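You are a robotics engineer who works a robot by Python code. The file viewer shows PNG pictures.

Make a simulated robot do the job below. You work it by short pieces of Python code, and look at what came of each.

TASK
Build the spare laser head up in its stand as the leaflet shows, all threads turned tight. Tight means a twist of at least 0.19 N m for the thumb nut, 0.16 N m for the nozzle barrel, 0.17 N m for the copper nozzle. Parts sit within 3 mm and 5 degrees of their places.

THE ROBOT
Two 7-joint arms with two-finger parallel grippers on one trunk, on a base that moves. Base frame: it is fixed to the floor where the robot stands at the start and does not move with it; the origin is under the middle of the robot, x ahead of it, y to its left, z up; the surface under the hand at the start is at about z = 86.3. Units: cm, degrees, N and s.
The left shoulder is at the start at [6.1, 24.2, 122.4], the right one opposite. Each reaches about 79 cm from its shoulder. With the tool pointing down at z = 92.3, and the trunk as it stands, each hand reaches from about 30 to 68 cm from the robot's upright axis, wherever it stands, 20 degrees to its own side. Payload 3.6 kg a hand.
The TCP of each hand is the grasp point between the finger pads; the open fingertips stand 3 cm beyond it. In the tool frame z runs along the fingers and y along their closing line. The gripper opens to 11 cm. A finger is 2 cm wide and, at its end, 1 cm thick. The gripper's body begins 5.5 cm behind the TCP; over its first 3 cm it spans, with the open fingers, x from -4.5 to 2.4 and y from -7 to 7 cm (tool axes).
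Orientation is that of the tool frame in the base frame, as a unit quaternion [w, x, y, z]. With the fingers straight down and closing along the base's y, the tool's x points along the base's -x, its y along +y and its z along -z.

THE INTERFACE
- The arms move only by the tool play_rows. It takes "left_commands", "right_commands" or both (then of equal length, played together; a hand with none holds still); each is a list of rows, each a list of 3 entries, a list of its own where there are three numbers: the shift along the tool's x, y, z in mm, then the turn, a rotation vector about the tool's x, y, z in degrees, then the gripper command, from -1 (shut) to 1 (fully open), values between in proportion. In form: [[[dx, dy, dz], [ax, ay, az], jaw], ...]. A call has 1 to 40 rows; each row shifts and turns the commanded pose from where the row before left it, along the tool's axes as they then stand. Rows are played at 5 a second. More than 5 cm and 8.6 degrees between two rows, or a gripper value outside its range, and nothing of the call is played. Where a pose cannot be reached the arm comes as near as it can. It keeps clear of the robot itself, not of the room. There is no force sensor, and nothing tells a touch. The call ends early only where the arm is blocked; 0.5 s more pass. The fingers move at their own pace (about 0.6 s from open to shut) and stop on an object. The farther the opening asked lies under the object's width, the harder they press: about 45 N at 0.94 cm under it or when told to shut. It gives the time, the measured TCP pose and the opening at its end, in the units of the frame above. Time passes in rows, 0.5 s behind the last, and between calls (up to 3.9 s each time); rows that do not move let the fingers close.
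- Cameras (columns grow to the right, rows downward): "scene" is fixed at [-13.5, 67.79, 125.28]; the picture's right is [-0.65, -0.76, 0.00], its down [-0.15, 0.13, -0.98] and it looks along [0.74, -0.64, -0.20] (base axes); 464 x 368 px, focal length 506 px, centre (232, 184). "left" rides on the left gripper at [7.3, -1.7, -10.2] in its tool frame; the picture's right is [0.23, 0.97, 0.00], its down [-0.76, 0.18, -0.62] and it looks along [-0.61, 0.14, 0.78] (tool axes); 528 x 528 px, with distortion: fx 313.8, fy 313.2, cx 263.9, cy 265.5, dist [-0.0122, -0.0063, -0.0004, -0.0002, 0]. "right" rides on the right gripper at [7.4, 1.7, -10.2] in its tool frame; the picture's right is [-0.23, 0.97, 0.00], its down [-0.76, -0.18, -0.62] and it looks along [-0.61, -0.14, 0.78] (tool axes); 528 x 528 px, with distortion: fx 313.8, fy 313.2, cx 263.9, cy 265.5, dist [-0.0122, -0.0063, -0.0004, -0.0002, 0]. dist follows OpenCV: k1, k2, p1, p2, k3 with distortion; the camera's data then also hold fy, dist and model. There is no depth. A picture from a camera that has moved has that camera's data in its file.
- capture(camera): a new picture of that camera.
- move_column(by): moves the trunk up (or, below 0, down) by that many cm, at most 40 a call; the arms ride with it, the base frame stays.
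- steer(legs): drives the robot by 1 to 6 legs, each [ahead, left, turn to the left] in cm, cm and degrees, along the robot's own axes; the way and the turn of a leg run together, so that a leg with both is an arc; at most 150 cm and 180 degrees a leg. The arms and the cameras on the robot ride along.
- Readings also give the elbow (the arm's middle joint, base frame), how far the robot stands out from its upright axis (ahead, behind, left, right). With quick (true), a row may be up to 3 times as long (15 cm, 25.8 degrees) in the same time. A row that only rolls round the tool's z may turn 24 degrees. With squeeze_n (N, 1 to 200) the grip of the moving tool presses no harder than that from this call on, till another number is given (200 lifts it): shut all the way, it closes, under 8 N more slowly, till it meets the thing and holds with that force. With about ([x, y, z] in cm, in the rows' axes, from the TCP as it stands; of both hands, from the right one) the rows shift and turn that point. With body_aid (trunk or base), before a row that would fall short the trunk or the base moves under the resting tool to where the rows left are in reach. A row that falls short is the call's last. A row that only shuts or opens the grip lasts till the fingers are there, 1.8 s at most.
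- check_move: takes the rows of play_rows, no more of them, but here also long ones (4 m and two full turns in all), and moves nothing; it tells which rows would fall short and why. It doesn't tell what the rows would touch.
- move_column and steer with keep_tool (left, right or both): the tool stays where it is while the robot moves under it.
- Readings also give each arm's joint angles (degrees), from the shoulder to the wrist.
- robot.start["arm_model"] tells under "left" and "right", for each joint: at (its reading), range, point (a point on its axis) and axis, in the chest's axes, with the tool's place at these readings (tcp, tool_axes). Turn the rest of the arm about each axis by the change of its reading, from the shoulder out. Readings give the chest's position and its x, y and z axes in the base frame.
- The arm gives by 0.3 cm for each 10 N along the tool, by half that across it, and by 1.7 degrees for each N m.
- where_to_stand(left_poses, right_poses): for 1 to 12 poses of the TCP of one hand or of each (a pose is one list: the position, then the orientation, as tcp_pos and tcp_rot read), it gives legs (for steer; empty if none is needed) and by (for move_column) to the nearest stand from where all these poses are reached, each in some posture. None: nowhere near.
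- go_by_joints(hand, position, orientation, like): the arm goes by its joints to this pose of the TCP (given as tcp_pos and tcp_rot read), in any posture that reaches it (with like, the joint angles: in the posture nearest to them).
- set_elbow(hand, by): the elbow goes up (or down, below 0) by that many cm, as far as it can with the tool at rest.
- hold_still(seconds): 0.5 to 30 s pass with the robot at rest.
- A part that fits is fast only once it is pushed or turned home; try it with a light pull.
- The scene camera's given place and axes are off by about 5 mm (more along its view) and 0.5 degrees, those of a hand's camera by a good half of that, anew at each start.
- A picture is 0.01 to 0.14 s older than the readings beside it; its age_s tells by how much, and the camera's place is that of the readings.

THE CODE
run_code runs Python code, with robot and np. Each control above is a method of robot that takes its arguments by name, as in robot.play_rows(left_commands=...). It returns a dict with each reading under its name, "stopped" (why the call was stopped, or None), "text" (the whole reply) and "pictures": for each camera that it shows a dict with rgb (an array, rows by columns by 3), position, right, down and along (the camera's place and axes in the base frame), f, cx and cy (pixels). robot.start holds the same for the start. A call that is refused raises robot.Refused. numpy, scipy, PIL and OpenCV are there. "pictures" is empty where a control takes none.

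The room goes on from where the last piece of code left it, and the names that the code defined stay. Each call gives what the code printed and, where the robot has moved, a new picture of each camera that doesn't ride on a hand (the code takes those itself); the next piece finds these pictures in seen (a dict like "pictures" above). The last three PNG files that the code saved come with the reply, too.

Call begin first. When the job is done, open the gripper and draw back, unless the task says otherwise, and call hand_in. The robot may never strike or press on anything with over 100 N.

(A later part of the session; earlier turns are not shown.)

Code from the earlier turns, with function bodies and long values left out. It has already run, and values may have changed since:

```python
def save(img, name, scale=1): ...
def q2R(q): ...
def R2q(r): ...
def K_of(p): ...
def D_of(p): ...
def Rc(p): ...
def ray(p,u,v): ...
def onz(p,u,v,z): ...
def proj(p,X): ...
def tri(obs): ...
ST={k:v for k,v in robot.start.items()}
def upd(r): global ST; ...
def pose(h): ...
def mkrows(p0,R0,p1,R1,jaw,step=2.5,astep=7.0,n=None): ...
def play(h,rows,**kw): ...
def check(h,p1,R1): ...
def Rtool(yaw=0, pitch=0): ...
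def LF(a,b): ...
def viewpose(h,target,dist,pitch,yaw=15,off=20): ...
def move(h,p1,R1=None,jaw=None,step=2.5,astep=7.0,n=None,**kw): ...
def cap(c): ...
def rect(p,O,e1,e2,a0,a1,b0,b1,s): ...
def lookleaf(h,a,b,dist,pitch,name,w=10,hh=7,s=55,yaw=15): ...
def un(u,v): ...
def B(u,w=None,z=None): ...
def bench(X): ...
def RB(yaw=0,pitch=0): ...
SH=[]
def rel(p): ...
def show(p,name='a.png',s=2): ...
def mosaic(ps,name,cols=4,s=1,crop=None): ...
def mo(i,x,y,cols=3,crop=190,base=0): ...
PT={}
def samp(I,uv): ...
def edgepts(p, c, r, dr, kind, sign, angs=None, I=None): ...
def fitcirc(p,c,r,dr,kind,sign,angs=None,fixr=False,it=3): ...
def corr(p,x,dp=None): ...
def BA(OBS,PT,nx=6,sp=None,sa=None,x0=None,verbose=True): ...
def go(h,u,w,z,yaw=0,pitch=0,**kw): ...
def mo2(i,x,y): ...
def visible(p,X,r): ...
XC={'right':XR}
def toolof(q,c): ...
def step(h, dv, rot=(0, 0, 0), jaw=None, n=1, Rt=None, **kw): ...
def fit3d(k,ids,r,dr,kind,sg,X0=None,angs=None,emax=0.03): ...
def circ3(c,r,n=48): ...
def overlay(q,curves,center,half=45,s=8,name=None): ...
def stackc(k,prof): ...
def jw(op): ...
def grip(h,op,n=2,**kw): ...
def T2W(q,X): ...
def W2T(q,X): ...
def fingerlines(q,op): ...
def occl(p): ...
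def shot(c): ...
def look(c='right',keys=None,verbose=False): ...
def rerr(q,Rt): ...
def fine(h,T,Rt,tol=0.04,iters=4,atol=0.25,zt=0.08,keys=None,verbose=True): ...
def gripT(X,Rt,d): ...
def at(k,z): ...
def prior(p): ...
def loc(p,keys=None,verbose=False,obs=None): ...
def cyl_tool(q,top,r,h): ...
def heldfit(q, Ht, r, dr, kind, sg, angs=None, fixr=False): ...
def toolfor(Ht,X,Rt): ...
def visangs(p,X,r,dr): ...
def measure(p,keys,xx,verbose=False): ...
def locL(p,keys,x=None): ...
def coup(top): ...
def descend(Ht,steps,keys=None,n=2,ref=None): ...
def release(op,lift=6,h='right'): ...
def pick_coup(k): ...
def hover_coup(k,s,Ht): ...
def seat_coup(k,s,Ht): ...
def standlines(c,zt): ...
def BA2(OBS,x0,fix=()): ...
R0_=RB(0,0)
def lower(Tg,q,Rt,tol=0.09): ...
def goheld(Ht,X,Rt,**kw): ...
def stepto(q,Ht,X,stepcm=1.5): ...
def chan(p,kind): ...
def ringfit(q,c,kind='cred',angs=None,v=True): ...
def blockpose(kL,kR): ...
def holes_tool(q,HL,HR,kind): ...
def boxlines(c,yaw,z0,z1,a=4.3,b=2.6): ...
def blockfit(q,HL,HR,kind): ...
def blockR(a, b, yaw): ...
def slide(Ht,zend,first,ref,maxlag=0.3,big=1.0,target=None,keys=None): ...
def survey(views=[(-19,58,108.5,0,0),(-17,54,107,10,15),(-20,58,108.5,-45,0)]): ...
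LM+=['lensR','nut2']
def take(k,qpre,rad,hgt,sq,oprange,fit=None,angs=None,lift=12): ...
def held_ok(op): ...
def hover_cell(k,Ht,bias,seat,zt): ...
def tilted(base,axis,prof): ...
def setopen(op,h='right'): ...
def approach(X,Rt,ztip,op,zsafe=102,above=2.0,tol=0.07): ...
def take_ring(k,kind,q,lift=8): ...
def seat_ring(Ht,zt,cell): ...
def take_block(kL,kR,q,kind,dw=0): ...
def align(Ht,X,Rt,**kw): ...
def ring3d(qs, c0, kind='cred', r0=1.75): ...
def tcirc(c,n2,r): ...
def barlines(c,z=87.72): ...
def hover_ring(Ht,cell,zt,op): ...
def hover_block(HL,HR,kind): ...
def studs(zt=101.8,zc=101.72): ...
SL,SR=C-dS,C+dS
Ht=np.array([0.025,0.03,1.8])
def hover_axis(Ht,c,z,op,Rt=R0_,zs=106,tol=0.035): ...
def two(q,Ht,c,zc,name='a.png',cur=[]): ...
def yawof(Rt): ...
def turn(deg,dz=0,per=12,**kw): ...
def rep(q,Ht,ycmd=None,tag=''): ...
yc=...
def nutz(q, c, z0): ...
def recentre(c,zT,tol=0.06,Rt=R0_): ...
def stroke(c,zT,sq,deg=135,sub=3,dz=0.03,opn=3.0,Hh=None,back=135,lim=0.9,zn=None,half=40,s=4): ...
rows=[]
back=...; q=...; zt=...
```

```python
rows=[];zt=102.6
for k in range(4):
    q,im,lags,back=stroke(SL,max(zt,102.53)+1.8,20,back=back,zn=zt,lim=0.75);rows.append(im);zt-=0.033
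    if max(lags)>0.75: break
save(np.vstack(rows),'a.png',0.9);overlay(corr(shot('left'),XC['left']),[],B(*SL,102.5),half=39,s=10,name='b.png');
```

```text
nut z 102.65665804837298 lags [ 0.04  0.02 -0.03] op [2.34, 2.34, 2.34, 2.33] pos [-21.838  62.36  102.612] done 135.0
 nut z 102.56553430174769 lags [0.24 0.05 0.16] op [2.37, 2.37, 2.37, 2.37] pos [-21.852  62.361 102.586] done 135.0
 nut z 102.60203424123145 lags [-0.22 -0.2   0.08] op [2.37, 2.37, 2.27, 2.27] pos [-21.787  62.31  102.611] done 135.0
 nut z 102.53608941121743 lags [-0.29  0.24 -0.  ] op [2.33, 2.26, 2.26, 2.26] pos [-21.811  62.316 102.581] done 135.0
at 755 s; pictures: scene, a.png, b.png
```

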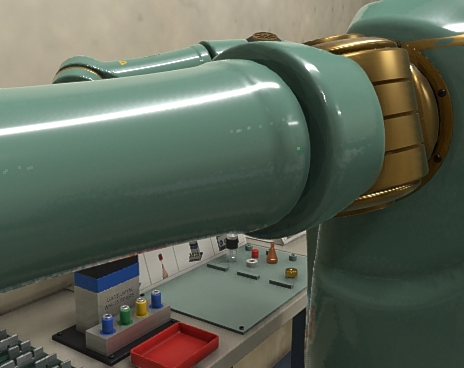

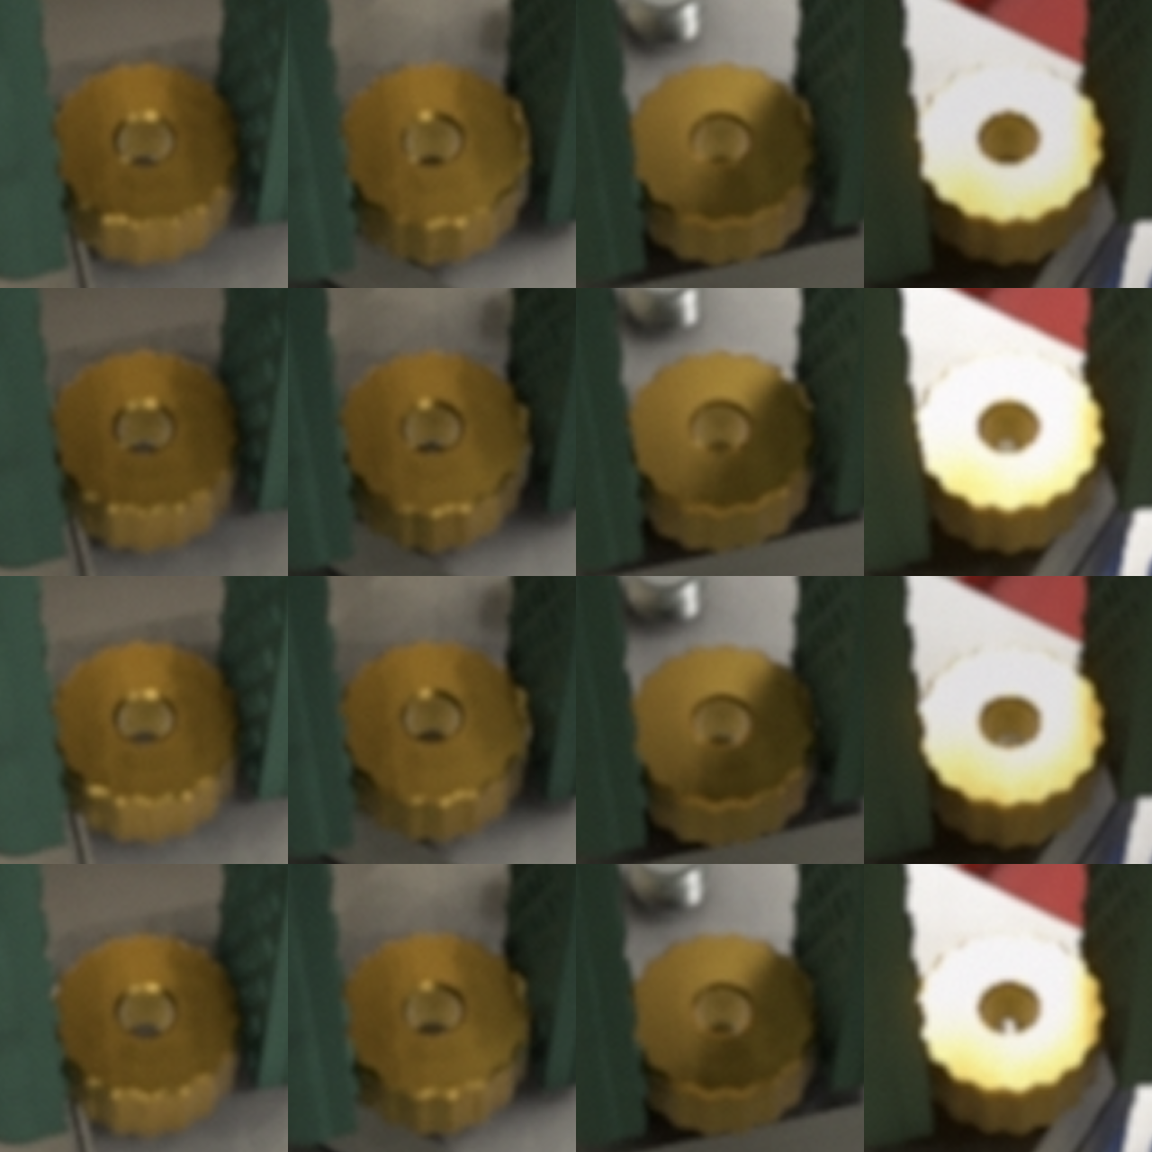

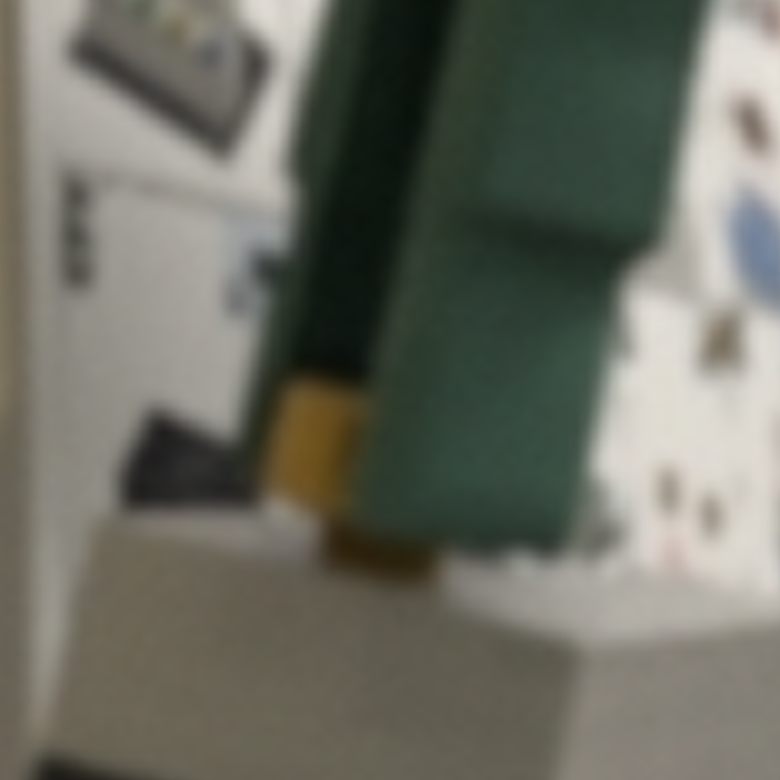

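```python
print(ST['chest position'],ST['trunk travel left (down, up)'],ST['right_joint angles'],bench(ST['right_elbow']))
rows=[]
for k in range(3):
    q,im,lags,back=stroke(SL,102.52+1.8,20,back=back,zn=102.5,lim=0.75);rows.append(im)
    if max(lags)>0.75: break
save(np.vstack(rows),'a.png',1.0);overlay(corr(shot('left'),XC['left']),[],B(*SL,102.5),half=39,s=10,name='b.png');
```

```text
[12.01, 17.71, 122.06] [-33.5, 42.8] [109.3, -8.0, -107.9, 61.6, -98.2, 94.9, -8.1] [  2.855  48.017 127.85 ]
 nut z 102.53107583089118 lags [ 0.24 -0.19  0.15] op [2.33, 2.37, 2.36, 2.3] pos [-21.766  62.291 102.578] done 135.0
 nut z 102.54900659720226 lags [ 0.42 -0.01  0.18] op [2.33, 2.38, 2.38, 2.28] pos [-21.824  62.328 102.54 ] done 135.0
 nut z 102.52984305333226 lags [ 0.17 -0.24 -0.14] op [2.28, 2.33, 2.33, 2.29] pos [-21.801  62.337 102.606] done 135.0
at 780 s; pictures: scene, a.png, b.png
```

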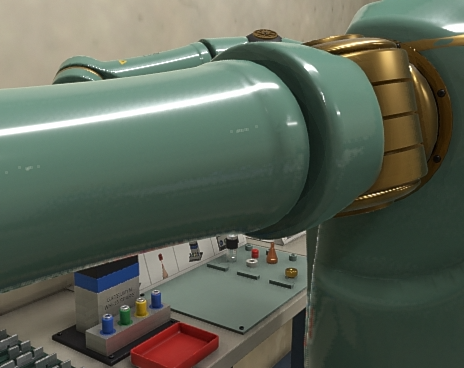

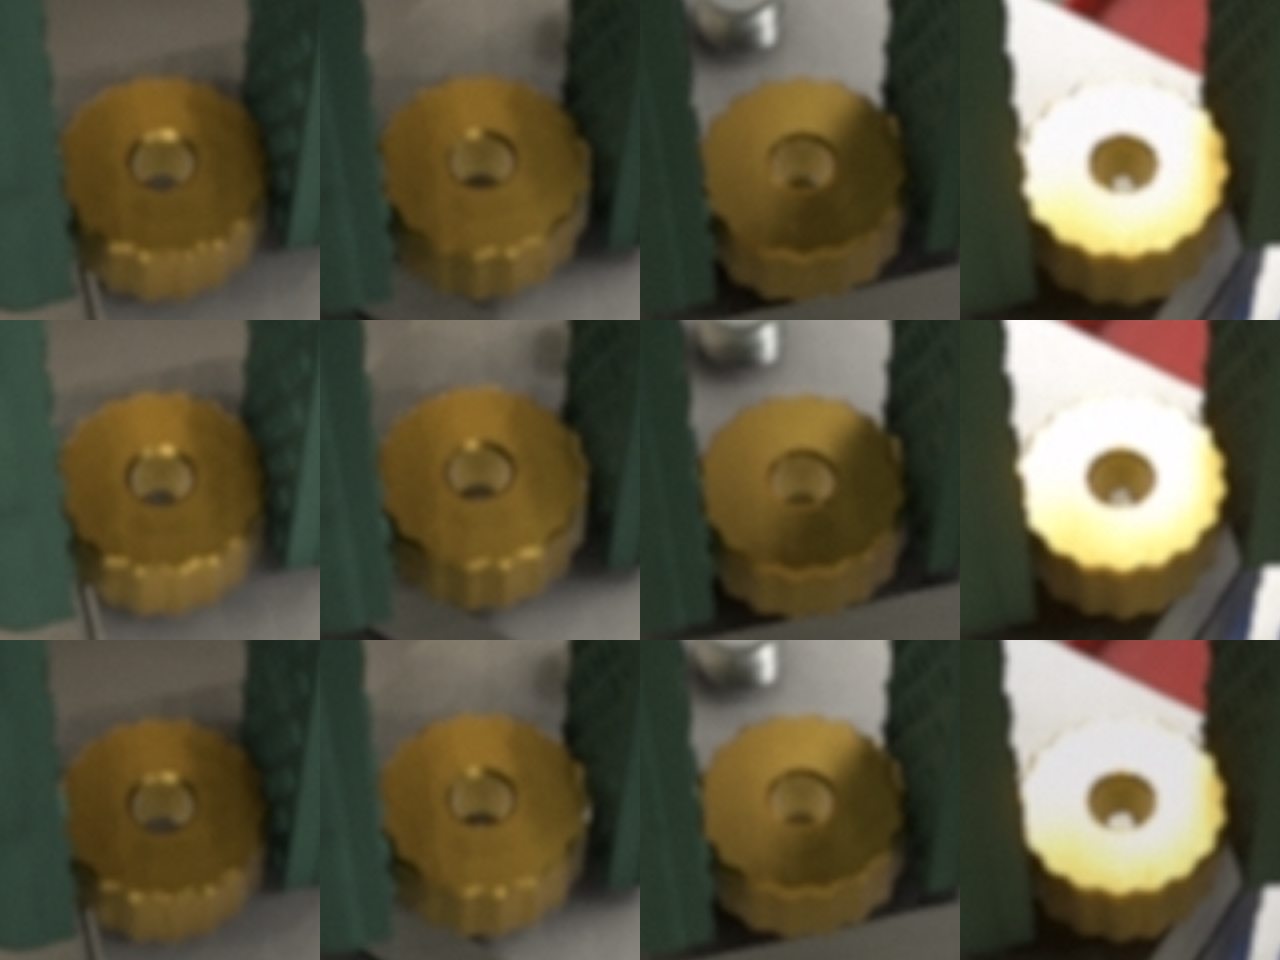

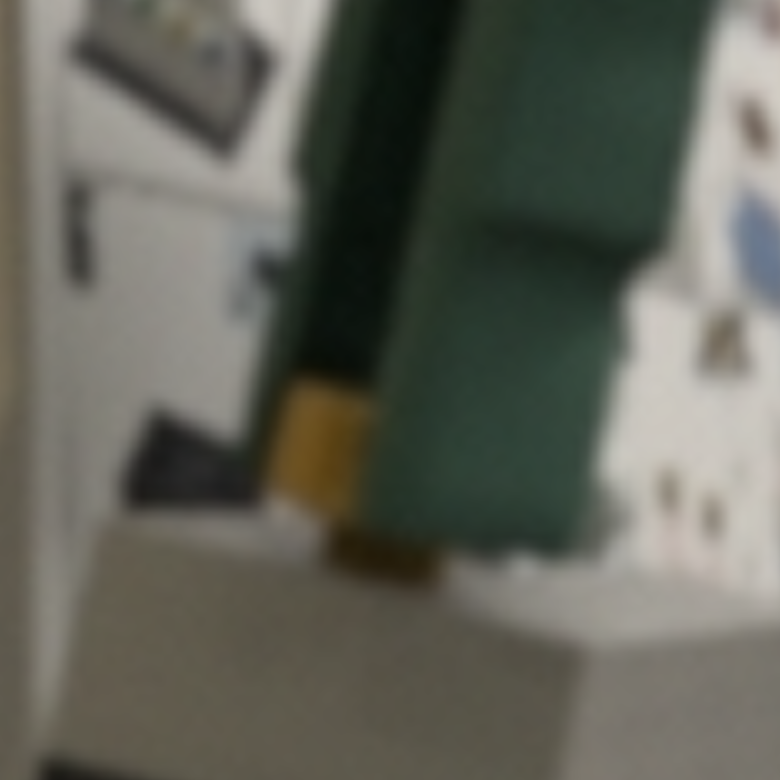

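```python
def knurl(q,c,z,r=1.18,kind='cyel',Ns=(16,18,20,24),span=50):
    # phase of the teeth on the far rim, in bench angles
    y=yawof(q['TR']);angs=90+y+np.arange(-span,span+0.1,1.5)
    E=edgepts(q,B(*c,z),r,0.25,kind,-1,angs);P_=bench(E[:,:3])[:,:2]-c
    a=np.unwrap(np.arctan2(P_[:,1],P_[:,0]));rr=np.hypot(*P_.T);out={}
    for N in Ns:
        A=np.c_[np.ones_like(a),np.cos(a),np.sin(a),np.cos(N*a),np.sin(N*a)];s=np.linalg.lstsq(A,rr,rcond=None)[0]
        out[N]=(round(float(np.hypot(s[3],s[4])),3),round(float(np.degrees(np.arctan2(s[4],s[3]))/N),1))
    return out
grip('right',3.0,n=2,squeeze_n=200);turn(-135,per=20)
q=recentre(SL,102.5+1.7);print(knurl(q,SL,102.5,Ns=(12,14,16,18,20,22,24)))
turn(-8);turn(8);q=look();yc=yawof(q['TR']);base=[]
for i in range(5):
    turn(6);yc-=6;q=look();base.append(yawof(q['TR'])-yc);print('free',round(base[-1],2),knurl(q,SL,102.5,Ns=(16,18,20)))
turn(-38);turn(8);q=look();print(yawof(q['TR']),yc+30)
```

```text
align n 4 res 0.38 err [ 0.032  0.042 -0.167] ang [-0.068  0.209  0.376]
 align n 4 res 0.17 err [-0.081 -0.078  0.058] ang [0.045 0.161 0.078]
 align n 4 res 0.17 err [-0.002  0.019 -0.007] ang [-0.069  0.174  0.051]
{12: (0.004, -5.1), 14: (0.004, -8.5), 16: (0.006, 9.1), 18: (0.012, 0.3), 20: (0.012, -8.6), 22: (0.007, -0.6), 24: (0.006, 5.8)}
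free -0.05 {16: (0.011, -8.8), 18: (0.018, 1.2), 20: (0.01, -8.7)}
free -0.02 {16: (0.012, -7.6), 18: (0.014, 0.2), 20: (0.006, 4.2)}
free -0.02 {16: (0.01, -8.1), 18: (0.011, -0.5), 20: (0.007, 2.3)}
free -0.08 {16: (0.006, -7.1), 18: (0.011, 1.4), 20: (0.007, 7.2)}
free -0.05 {16: (0.009, -6.0), 18: (0.009, 1.5), 20: (0.005, 7.1)}
0.2360518118557337 0.3176510090283635
at 789 s; pictures: scene
```

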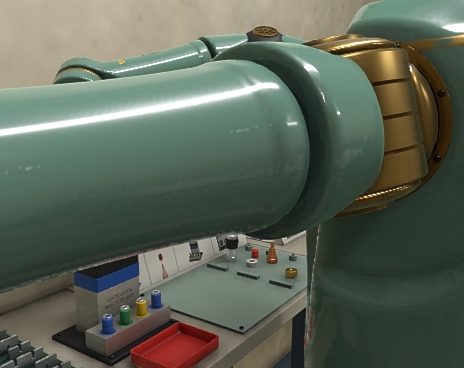

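```python
def torque_test(c,z,sq,n=6,d=6,r=1.18,kind='cyel',N=18,opn=3.0,kn=True):
    # fingers open at the start yaw, approached clockwise
    q=look();yc=yawof(q['TR']);y0=yc
    grip('right',0,n=3,squeeze_n=sq);q=look();print('sq',sq,'closed lag',round(yawof(q['TR'])-yc,2),'op',ST['right_opening'],knurl(q,c,z,r,kind,(N,)) if kn else '')
    for i in range(n):
        rr=turn(d,per=3);yc-=d;q=look();lag=yawof(q['TR'])-yc
        print('  turned',(i+1)*d,'lag',round(lag,2),'Nm',round(lag/1.7,2),'op',ST['right_opening'],knurl(q,c,z,r,kind,(N,)) if kn else '','pos',bench(q['T']))
        if rr['stopped'] or lag>1.5: break
    tot=y0-yc
    grip('right',opn,n=2,squeeze_n=200);q=look();print('  opened lag',round(yawof(q['TR'])-yc,2),knurl(q,c,z,r,kind,(N,)) if kn else '')
    turn(-tot-8);turn(8);return look()
q=torque_test(SL,102.5,20)
q=torque_test(SL,102.5,40)
```

```text
sq 20 closed lag -0.14 op 2.29 {18: (0.017, -0.1)}
  turned 6 lag 0.51 Nm 0.3 op 2.31 {18: (0.003, -6.1)} pos [-21.804  62.31  104.236]
  turned 12 lag 0.25 Nm 0.15 op 2.36 {18: (0.006, -1.1)} pos [-21.811  62.282 104.22 ]
  turned 18 lag 0.44 Nm 0.26 op 2.36 {18: (0.013, -0.3)} pos [-21.792  62.329 104.225]
  turned 24 lag 0.4 Nm 0.24 op 2.34 {18: (0.013, -0.9)} pos [-21.797  62.323 104.228]
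  turned 30 lag 0.2 Nm 0.12 op 2.28 {18: (0.017, -0.4)} pos [-21.772  62.34  104.231]
  turned 36 lag 0.42 Nm 0.25 op 2.26 {18: (0.021, -0.7)} pos [-21.774  62.337 104.226]
  opened lag 0.11 {18: (0.008, -1.4)}
sq 40 closed lag -0.02 op 2.22 {18: (0.016, -0.1)}
  turned 6 lag 0.33 Nm 0.19 op 2.22 {18: (0.019, -6.4)} pos [-21.8    62.315 104.25 ]
  turned 12 lag 0.93 Nm 0.55 op 2.22 {18: (0.022, 8.8)} pos [-21.801  62.319 104.227]
  turned 18 lag 0.87 Nm 0.51 op 2.22 {18: (0.02, 3.8)} pos [-21.814  62.293 104.235]
  turned 24 lag 0.9 Nm 0.53 op 2.22 {18: (0.014, -1.3)} pos [-21.798  62.308 104.227]
  turned 30 lag 0.99 Nm 0.59 op 2.25 {18: (0.015, -8.2)} pos [-21.792  62.309 104.217]
  turned 36 lag 0.48 Nm 0.28 op 2.25 {18: (0.013, 6.6)} pos [-21.798  62.303 104.202]
  opened lag -0.11 {18: (0.013, 5.4)}
at 806 s; pictures: scene
```

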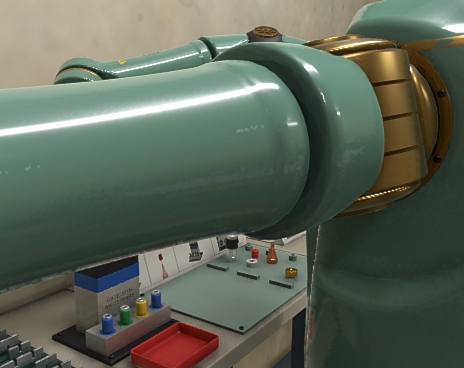

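```python
print(knurl(q,SL,102.5,Ns=(18,)),nutz(q,SL,102.5))
q=torque_test(SL,102.5,20,n=5)
print(knurl(q,SL,102.5,Ns=(18,)),nutz(q,SL,102.5))
grip('right',0,n=3,squeeze_n=20);q=look();z0=q['T'][2]
step('right',(0,0,0.35),n=2,Rt=q['TR']);q=look();print('pull rise',q['T'][2]-z0,nutz(q,SL,102.5))
step('right',(0,0,-0.35),n=2,Rt=q['TR']);grip('right',3.0,n=2,squeeze_n=200);q=look()
two(q,Ht,SL,102.5)
```

```text
{18: (0.009, 4.3)} 102.50382690796859
sq 20 closed lag 0.06 op 2.29 {18: (0.02, 6.4)}
  turned 6 lag 0.11 Nm 0.06 op 2.36 {18: (0.019, 4.9)} pos [-21.793  62.326 104.206]
  turned 12 lag 0.15 Nm 0.09 op 2.35 {18: (0.015, 5.6)} pos [-21.817  62.262 104.213]
  turned 18 lag 0.3 Nm 0.18 op 2.35 {18: (0.022, 3.7)} pos [-21.812  62.272 104.239]
  turned 24 lag -0.13 Nm -0.08 op 2.31 {18: (0.017, 6.2)} pos [-21.807  62.309 104.239]
  turned 30 lag 0.18 Nm 0.11 op 2.29 {18: (0.018, 6.6)} pos [-21.805  62.294 104.179]
  opened lag -0.07 {18: (0.017, 6.2)}
{18: (0.009, 5.5)} 102.50749948739394
pull rise -0.0031254962365210304 102.49335202492121
at 816 s; pictures: scene, a.png
```

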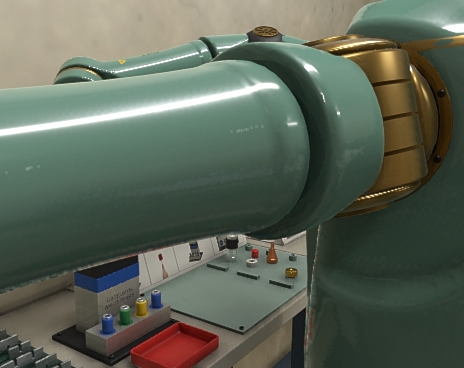

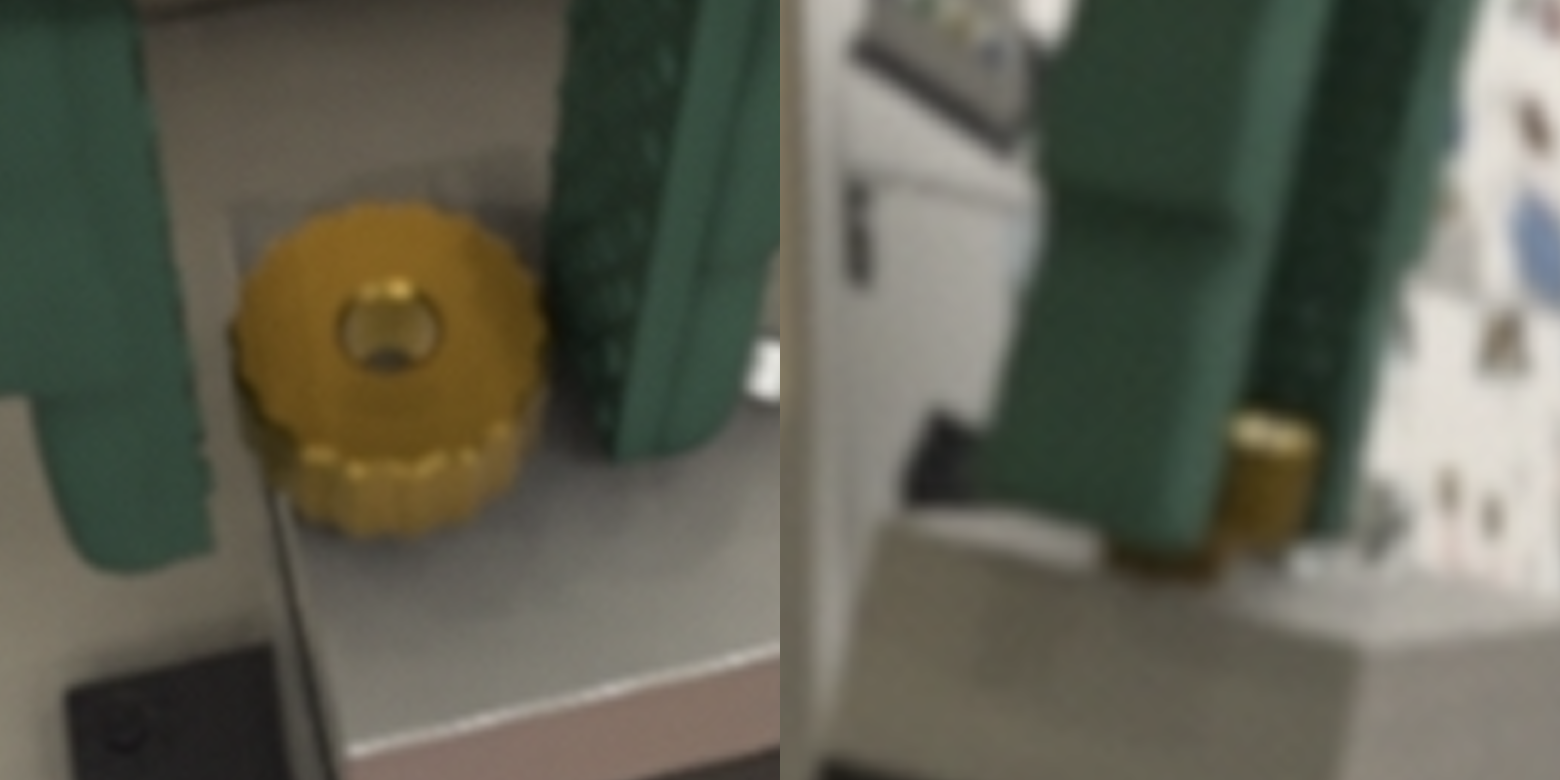

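```python
q=look();z0=q['T'][2]
grip('right',0,n=3,squeeze_n=10);q=look();print(ST['right_opening'],q['T'][2]-z0);c=0
for i in range(7):
    step('right',(0,0,0.13),n=2,Rt=q['TR']);c+=0.13;q=look();lag=c-(q['T'][2]-z0);print(round(c,2),'rise',round(q['T'][2]-z0,2),'force',round(lag/0.03,1),ST['right_opening'])
    if q['T'][2]-z0>0.55: break
grip('right',3.0,n=2,squeeze_n=200);q=look();print('free rise',q['T'][2]-z0,c)
```

```text
2.3 0.05897616609578904
0.13 rise 0.06 force 2.5 2.3
0.26 rise 0.06 force 6.6 2.3
0.39 rise 0.06 force 10.9 2.3
0.52 rise 0.26 force 8.5 2.31
0.65 rise 0.38 force 9.0 2.32
0.78 rise 0.51 force 9.0 2.32
0.91 rise 0.55 force 11.9 2.29
free rise 0.866103093288686 0.91
at 823 s; pictures: scene
```

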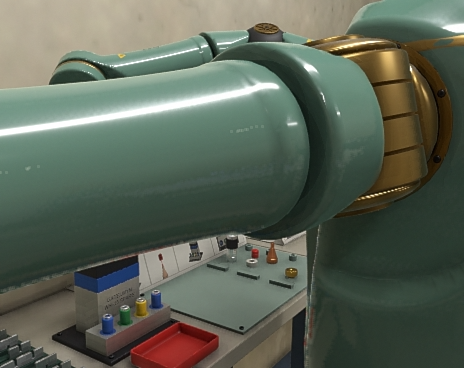

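```python
step('right',(0,0,-0.85),n=2,Rt=q['TR']);q=recentre(SL,102.5+1.72);turn(-8);turn(8)
q=torque_test(SL,102.5,32,n=8)
print(knurl(q,SL,102.5,Ns=(18,)))
```

```text
align n 4 res 0.21 err [ 0.085 -0.027  0.024] ang [ 0.051 -0.012  0.391]
 align n 4 res 0.13 err [-0.025 -0.042 -0.065] ang [0.062 0.008 0.392]
sq 32 closed lag 0.14 op 2.25 {18: (0.013, 6.8)}
  turned 6 lag 0.35 Nm 0.21 op 2.28 {18: (0.016, 4.0)} pos [-21.796  62.225 104.261]
  turned 12 lag 0.29 Nm 0.17 op 2.33 {18: (0.012, 2.6)} pos [-21.805  62.277 104.246]
  turned 18 lag 0.29 Nm 0.17 op 2.34 {18: (0.02, 2.7)} pos [-21.798  62.246 104.242]
  turned 24 lag -0.02 Nm -0.01 op 2.33 {18: (0.018, 4.5)} pos [-21.81   62.278 104.255]
  turned 30 lag 0.1 Nm 0.06 op 2.29 {18: (0.017, 4.6)} pos [-21.83   62.225 104.28 ]
  turned 36 lag 0.71 Nm 0.42 op 2.26 {18: (0.019, 3.2)} pos [-21.815  62.238 104.24 ]
  turned 42 lag 0.69 Nm 0.4 op 2.3 {18: (0.016, 3.4)} pos [-21.839  62.239 104.238]
  turned 48 lag 0.46 Nm 0.27 op 2.32 {18: (0.017, 4.5)} pos [-21.813  62.275 104.273]
  opened lag -0.21 {18: (0.021, 1.3)}
{18: (0.009, -0.1)}
at 835 s; pictures: scene
```

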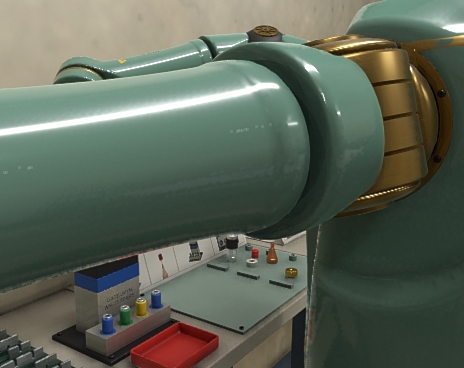

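```python
release(3.0,lift=5)
PT['nutL']=B(*SL,102.5)
go('right',0,54,108,0,0)
PT['nut2']=B(16.462,48.265,88.31)
Tg,q=approach(PT['nut2'],R0_,87.05,3.5,zsafe=98,above=2.2)
q=lower(Tg,q,R0_,tol=0.06);print(q['used'],ST['right_joint angles'])
i1=overlay(q,fingerlines(q,3.5)+stackc('nut2',[(1.18,88.3),(0.35,88.3)]),T2W(q,[0,0,2.3]),half=60,s=6)
Ht,bias=take('nut2',q,1.35,1.75,20,(2.15,2.7),lift=6)
q=look();i2=overlay(q,[circ3(T2W(q,Ht),0.35),circ3(T2W(q,Ht),1.18)],T2W(q,[0,0,2.3]),half=60,s=6)
save(np.hstack([i1,i2]),'a.png')
f=fitcirc(q,T2W(q,Ht),1.18,0.2,'cyel',-1,np.arange(20,161,5.),fixr=True);print(W2T(q,f[0]),f[1:])
```

```text
opening 3.03
 fine n 2 res 0.06 err [-0.033  0.079  0.097] ang [-0.067  0.03   0.12 ]
 fine n 2 res 0.07 err [-0.013  0.085 -0.02 ] ang [0.016 0.063 0.244]
 fine n 2 res 0.1 err [ 0.039 -0.056 -0.059] ang [-0.028  0.015  0.183]
 fine n 2 res 0.12 err [ 0.013 -0.042  0.074] ang [-0.051  0.013  0.095]
['nut2', 'h0'] [101.4, 64.8, -124.7, 122.8, -126.8, 75.2, -140.1]
grip 2.28 bias [-0.006 -0.001  0.   ]
  held shift [-0.066 -0.029  0.   ] r 0.367 e 0.011 47
open 2.28
  held shift [-0.003  0.017  0.   ] r 0.359 e 0.017 48
open 2.28
  held shift [0.022 0.067 0.   ] r 0.383 e 0.015 48
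Ht [-0.013  0.034  1.666]
[ 0.023 -0.004  1.666] (1.18, 0.024095765973696448, 29)
at 851 s; pictures: scene, a.png
```

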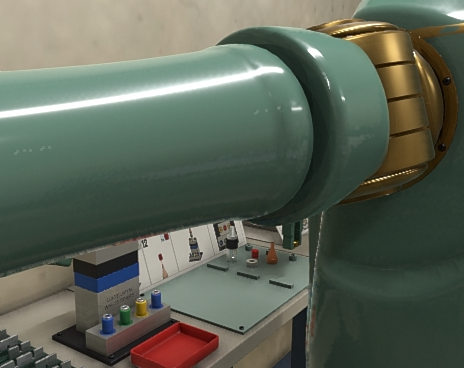

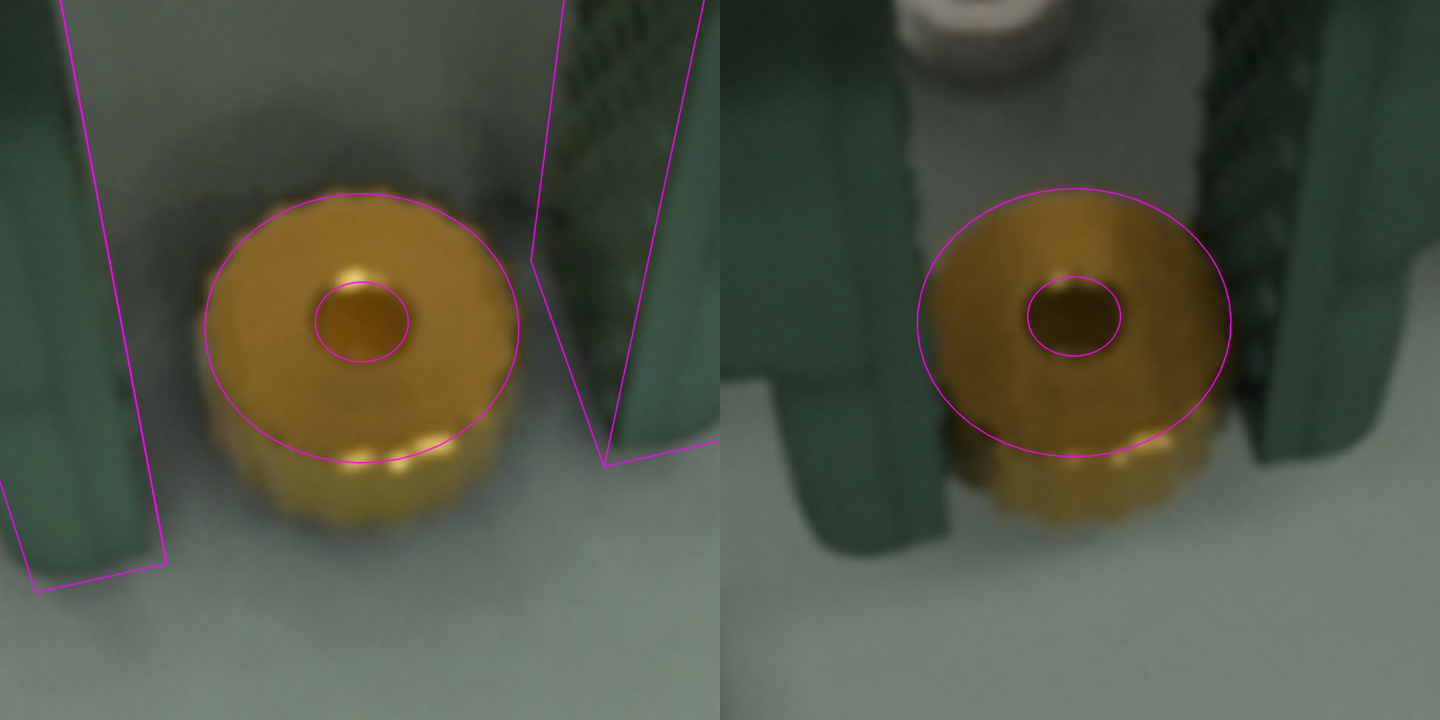

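```python
Ht=np.array([0.0,0.025,1.68]);op=ST['right_opening']
q=hover_axis(Ht,SR,103.75,op)
two(q,Ht,SR,102.5,'b.png',[circ3(T2W(q,Ht),1.2),circ3(B(*SR,100.9),0.35)])
q,zc=slide(Ht,102.4,[0.25,0.2,0.2],R0_,maxlag=0.17,big=0.15)
z=T2W(q,Ht)[2];assert 102.75<z<103.05,z
yc=yawof(q['TR'])
for i in range(3):
    turn(45);yc-=45;q=look();rep(q,Ht,yc)
z=T2W(q,Ht)[2]
step('right',(0,0,z-zc+0.25),n=2,Rt=q['TR']);q=look();rep(q,Ht,yc,'pull')
step('right',(0,0,-0.28),n=2,Rt=q['TR']);q=look();rep(q,Ht,yc,'back')
two(q,Ht,SR,102.5,'a.png')
```

```text
align n 4 res 0.2 err [-0.056 -0.041  0.025] ang [-0.09  -0.12  -0.397]
 align n 4 res 0.29 err [-0.106 -0.053  0.019] ang [-0.019 -0.113 -0.356]
 align n 5 res 0.24 err [ 0.021 -0.037 -0.024] ang [0.229 0.265 0.202]
 align n 5 res 0.22 err [ 0.004  0.054 -0.014] ang [0.236 0.34  0.183]
 align n 5 res 0.28 err [ 0.045 -0.043  0.046] ang [0.167 0.255 0.201]
 align n 5 res 0.26 err [ 0.005 -0.02   0.02 ] ang [0.18  0.268 0.199]
['t0', 't1', 't2', 't3', 'scrBL']
 cmd 103.48 pos [-15.168  62.315 103.557] lag 0.08 n 4 ang [0.182 0.292 0.167]
 cmd 103.28 pos [-15.159  62.318 103.314] lag 0.03 n 5 ang [0.28  0.358 0.191]
 cmd 103.08 pos [-15.217  62.31  103.099] lag 0.02 n 4 ang [0.198 0.305 0.148]
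 cmd 102.93 pos [-15.183  62.299 102.997] lag 0.07 n 5 ang [0.286 0.358 0.143]
 cmd 102.78 pos [-15.221  62.309 102.939] lag 0.16 n 4 ang [0.327 0.326 0.187]
 cmd 102.63 pos [-15.223  62.312 102.921] lag 0.29 n 4 ang [0.315 0.335 0.18 ]
HANGS
 pos [-15.211  62.325 102.867] yaw -44.61 ylag 0.21 tilt [-0.04  0.24] n 5 op 2.29 j7 -96.4
 pos [-15.223  62.317 102.911] yaw -89.94 ylag -0.12 tilt [0.04 0.24] n 5 op 2.29 j7 -52.1
 pos [-15.163  62.326 102.852] yaw -134.77 ylag 0.05 tilt [0.13 0.18] n 1 op 2.29 j7 -8.3
pull pos [-15.157  62.314 102.86 ] yaw -134.79 ylag 0.03 tilt [0.14 0.15] n 1 op 2.29 j7 -8.2
back pos [-15.009  62.318 102.436] yaw -134.92 ylag -0.10 tilt [0.19 0.11] n 2 op 2.29 j7 -8.2
at 867 s; pictures: scene, b.png, a.png
```

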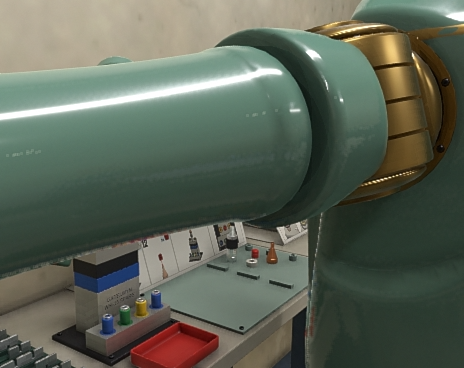

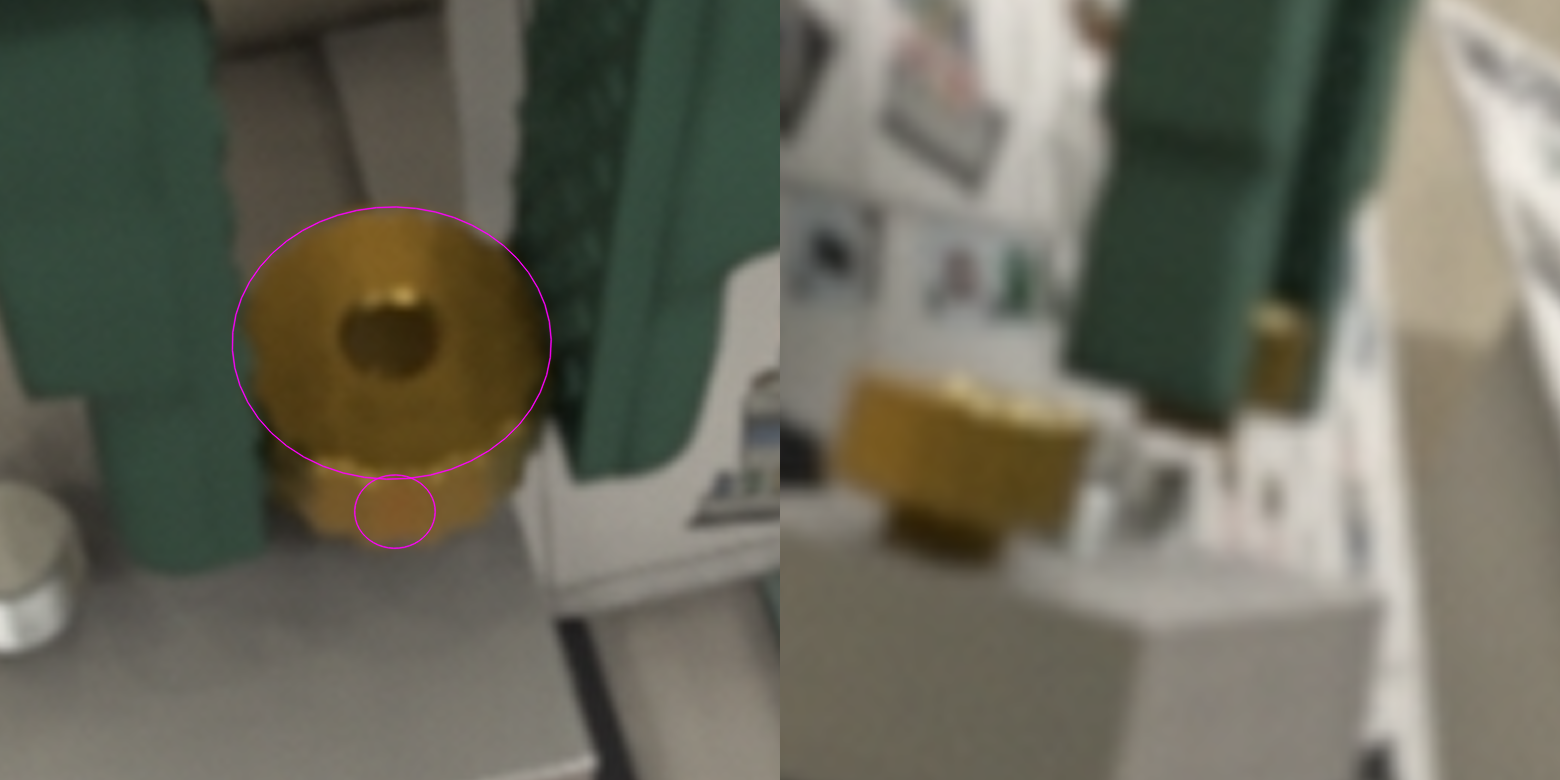

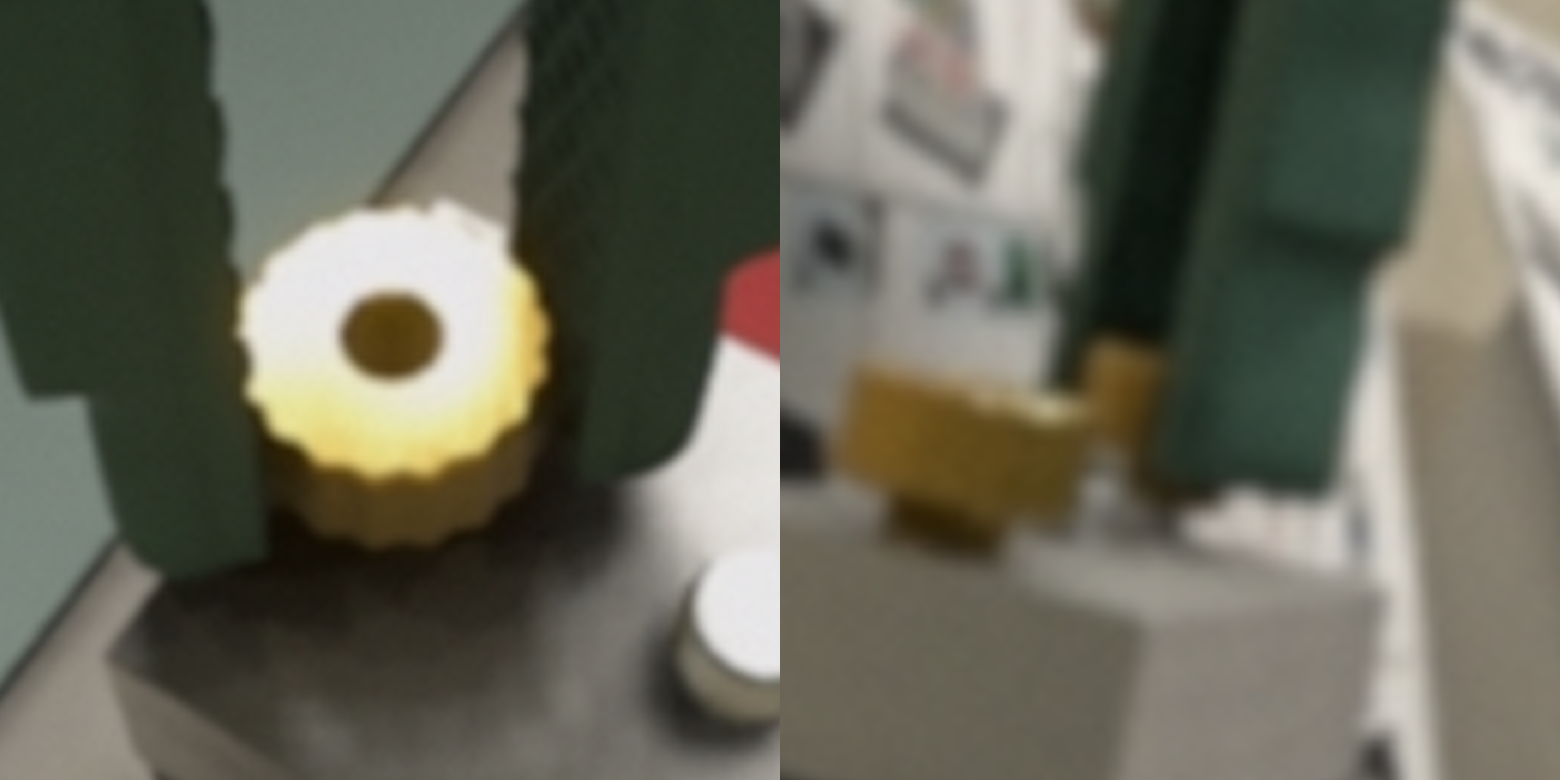

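```python
_loc=loc
def loc(p,keys=None,verbose=False,obs=None):
    c=p['cam'];x=XC[c]
    if obs is None: obs=measure(p,LM if keys is None else keys,x)
    q0=corr(p,x,prior(p))
    obs=[o for o in obs if np.linalg.norm(proj(q0,PT[o[1]])[0]-o[2])*((PT[o[1]]-q0['position'])@q0['along'])/p['f']<0.27]
    while True:
        q=_loc(p,keys,False,obs)
        if not obs or (np.linalg.norm(q['position']-q0['position'])<0.27 and q['res']<1.0): break
        e=[np.linalg.norm(proj(q0 if len(obs)<4 else q,PT[o[1]])[0]-o[2]) for o in obs];obs.pop(int(np.argmax(e)))
    if verbose: print(p['id'],'n',q['n'],'res',round(q['res'],2),'T',bench(q['T']),'read',bench(p['tcp']),q['used'])
    return q
print(bench(T2W(loc(SH[q['id']]),Ht)))
rows=[];back=135;zt=102.85
for k in range(10):
    q,im,lags,back=stroke(SR,max(zt,102.5)+1.72,20,back=back,zn=zt,sub=1,lim=2);rows.append(im);zt-=0.036
save(np.hstack([np.vstack(rows[:5]),np.vstack(rows[5:])]),'a.png',0.8);overlay(corr(shot('left'),XC['left']),[],B(*SR,102.5),half=39,s=10,name='b.png');
```

```text
[-14.996  62.532 102.848]
 nut z 102.90767308822913 lags [-0.31] op [2.32, 2.32] pos [-15.167  62.308 102.893] done 135.0
 nut z 102.79018519844416 lags [-0.04] op [2.35, 2.35] pos [-15.208  62.304 102.957] done 135.0
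 nut z 102.79451797949312 lags [-0.21] op [2.35, 2.28] pos [-15.122  62.3   102.701] done 135.0
 nut z 102.76020523695942 lags [-0.14] op [2.32, 2.31] pos [-15.122  62.287 102.785] done 135.0
 nut z 102.74620046545883 lags [0.04] op [2.35, 2.35] pos [-15.195  62.34  102.616] done 135.0
 nut z 102.71811953299719 lags [-0.23] op [2.34, 2.34] pos [-15.19   62.328 102.754] done 135.0
 nut z 102.62144127638643 lags [-0.19] op [2.26, 2.26] pos [-15.218  62.307 102.787] done 135.0
 nut z 102.6230806461046 lags [-0.13] op [2.34, 2.34] pos [-15.17   62.325 102.613] done 135.0
 nut z 102.56491207141691 lags [-0.23] op [2.39, 2.39] pos [-15.155  62.313 102.566] done 135.0
 nut z 102.56730804803243 lags [0.1] op [2.34, 2.26] pos [-15.109  62.265 102.521] done 135.0
at 937 s; pictures: scene, a.png, b.png
```

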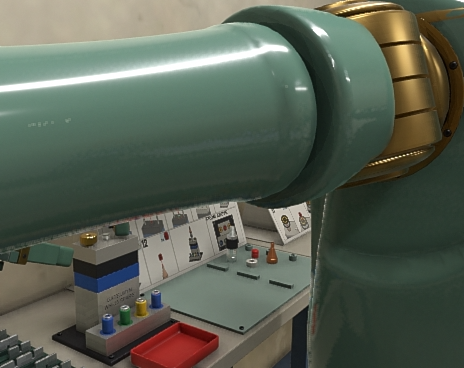

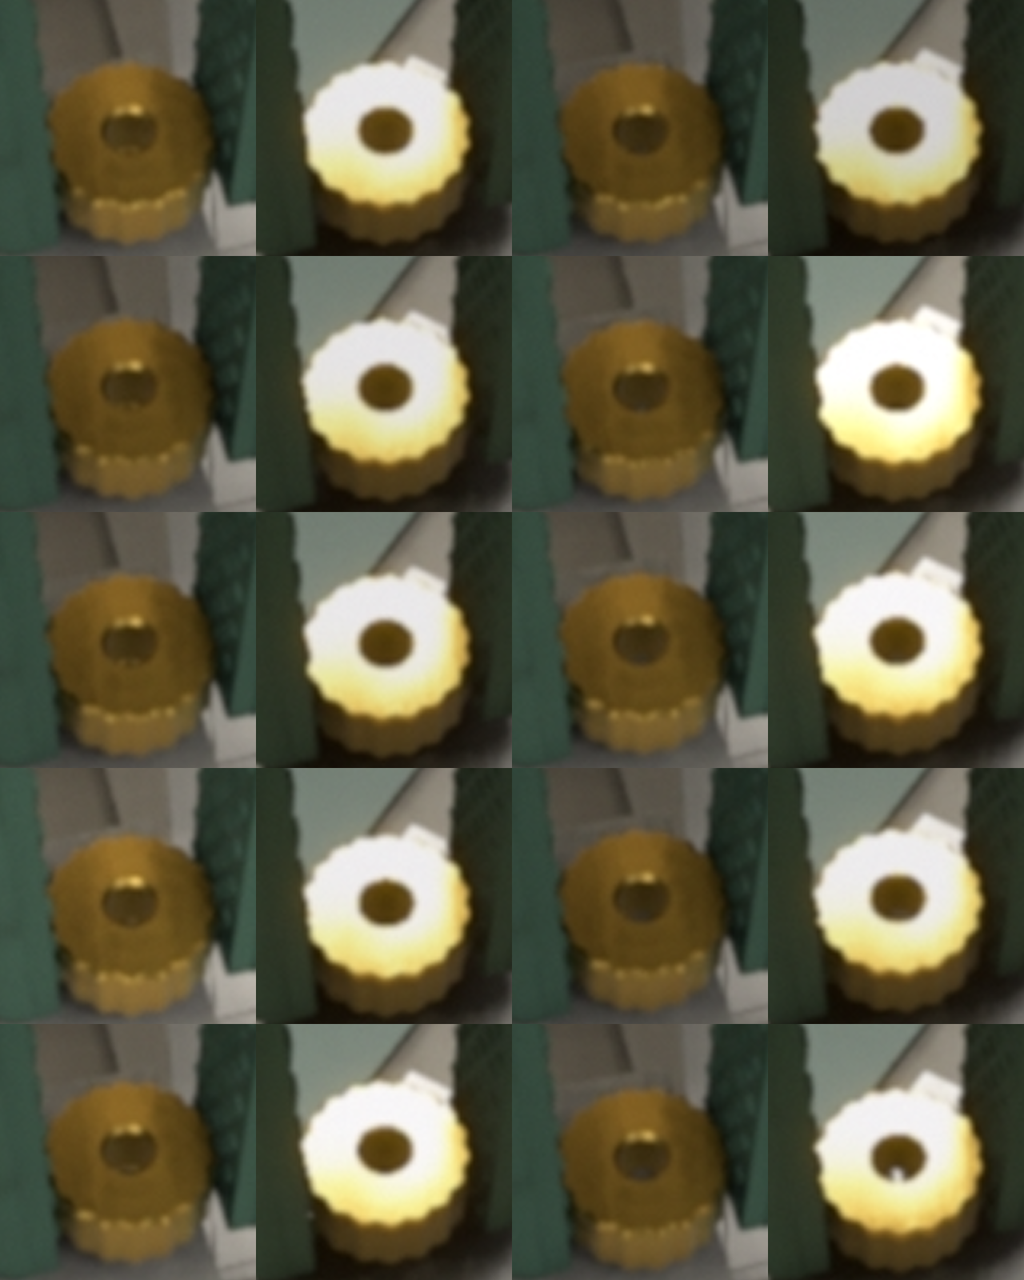

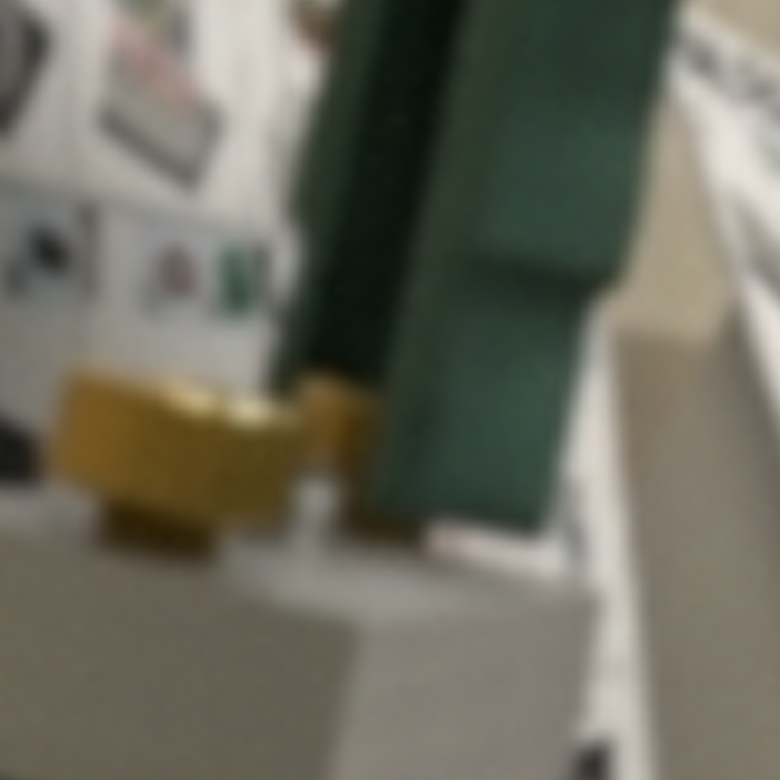

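```python
for k in range(2):
    q,im,lags,back=stroke(SR,102.5+1.72,20,back=back,zn=102.5,sub=3,lim=2)
grip('right',3.0,n=2,squeeze_n=200);turn(-135,per=20);q=recentre(SR,102.5+1.72);turn(-8);turn(8)
q=look();print(nutz(q,SR,102.5),knurl(q,SR,102.5,Ns=(18,)))
q=torque_test(SR,102.5,32,n=9)
```

```text
nut z 102.54610279790317 lags [0.08 0.48 0.04] op [2.34, 2.26, 2.26, 2.33] pos [-15.208  62.324 102.595] done 135.0
 nut z 102.52577065609071 lags [ 0.25 -0.13  0.39] op [2.34, 2.36, 2.3, 2.33] pos [-15.243  62.403 102.451] done 135.0
 align n 4 res 0.24 err [0.047 0.061 0.091] ang [0.311 0.168 0.653]
 align n 4 res 0.28 err [ 0.037 -0.049  0.038] ang [0.31  0.074 0.407]
 align n 5 res 0.25 err [-0.002 -0.012 -0.02 ] ang [0.326 0.148 0.386]
102.51706000192097 {18: (0.023, -4.1)}
sq 32 closed lag 0.06 op 2.33 {18: (0.019, -3.9)}
  turned 6 lag 0.58 Nm 0.34 op 2.33 {18: (0.014, -5.2)} pos [-15.205  62.371 104.253]
  turned 12 lag 0.18 Nm 0.11 op 2.32 {18: (0.011, -8.7)} pos [-15.197  62.298 104.229]
  turned 18 lag 0.44 Nm 0.26 op 2.29 {18: (0.017, -7.2)} pos [-15.202  62.295 104.261]
  turned 24 lag 0.65 Nm 0.38 op 2.27 {18: (0.022, -5.6)} pos [-15.177  62.425 104.207]
  turned 30 lag 0.36 Nm 0.21 op 2.26 {18: (0.021, -8.7)} pos [-15.138  62.42  104.228]
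  turned 36 lag 0.84 Nm 0.49 op 2.27 {18: (0.02, 6.8)} pos [-15.145  62.406 104.216]
  turned 42 lag 0.81 Nm 0.48 op 2.27 {18: (0.02, 1.6)} pos [-15.133  62.39  104.218]
  turned 48 lag 0.85 Nm 0.5 op 2.27 {18: (0.017, -5.0)} pos [-15.134  62.36  104.236]
  turned 54 lag 0.54 Nm 0.31 op 2.34 {18: (0.018, -6.3)} pos [-15.126  62.352 104.241]
  opened lag 0.28 {18: (0.013, -7.1)}
at 969 s; pictures: scene
```

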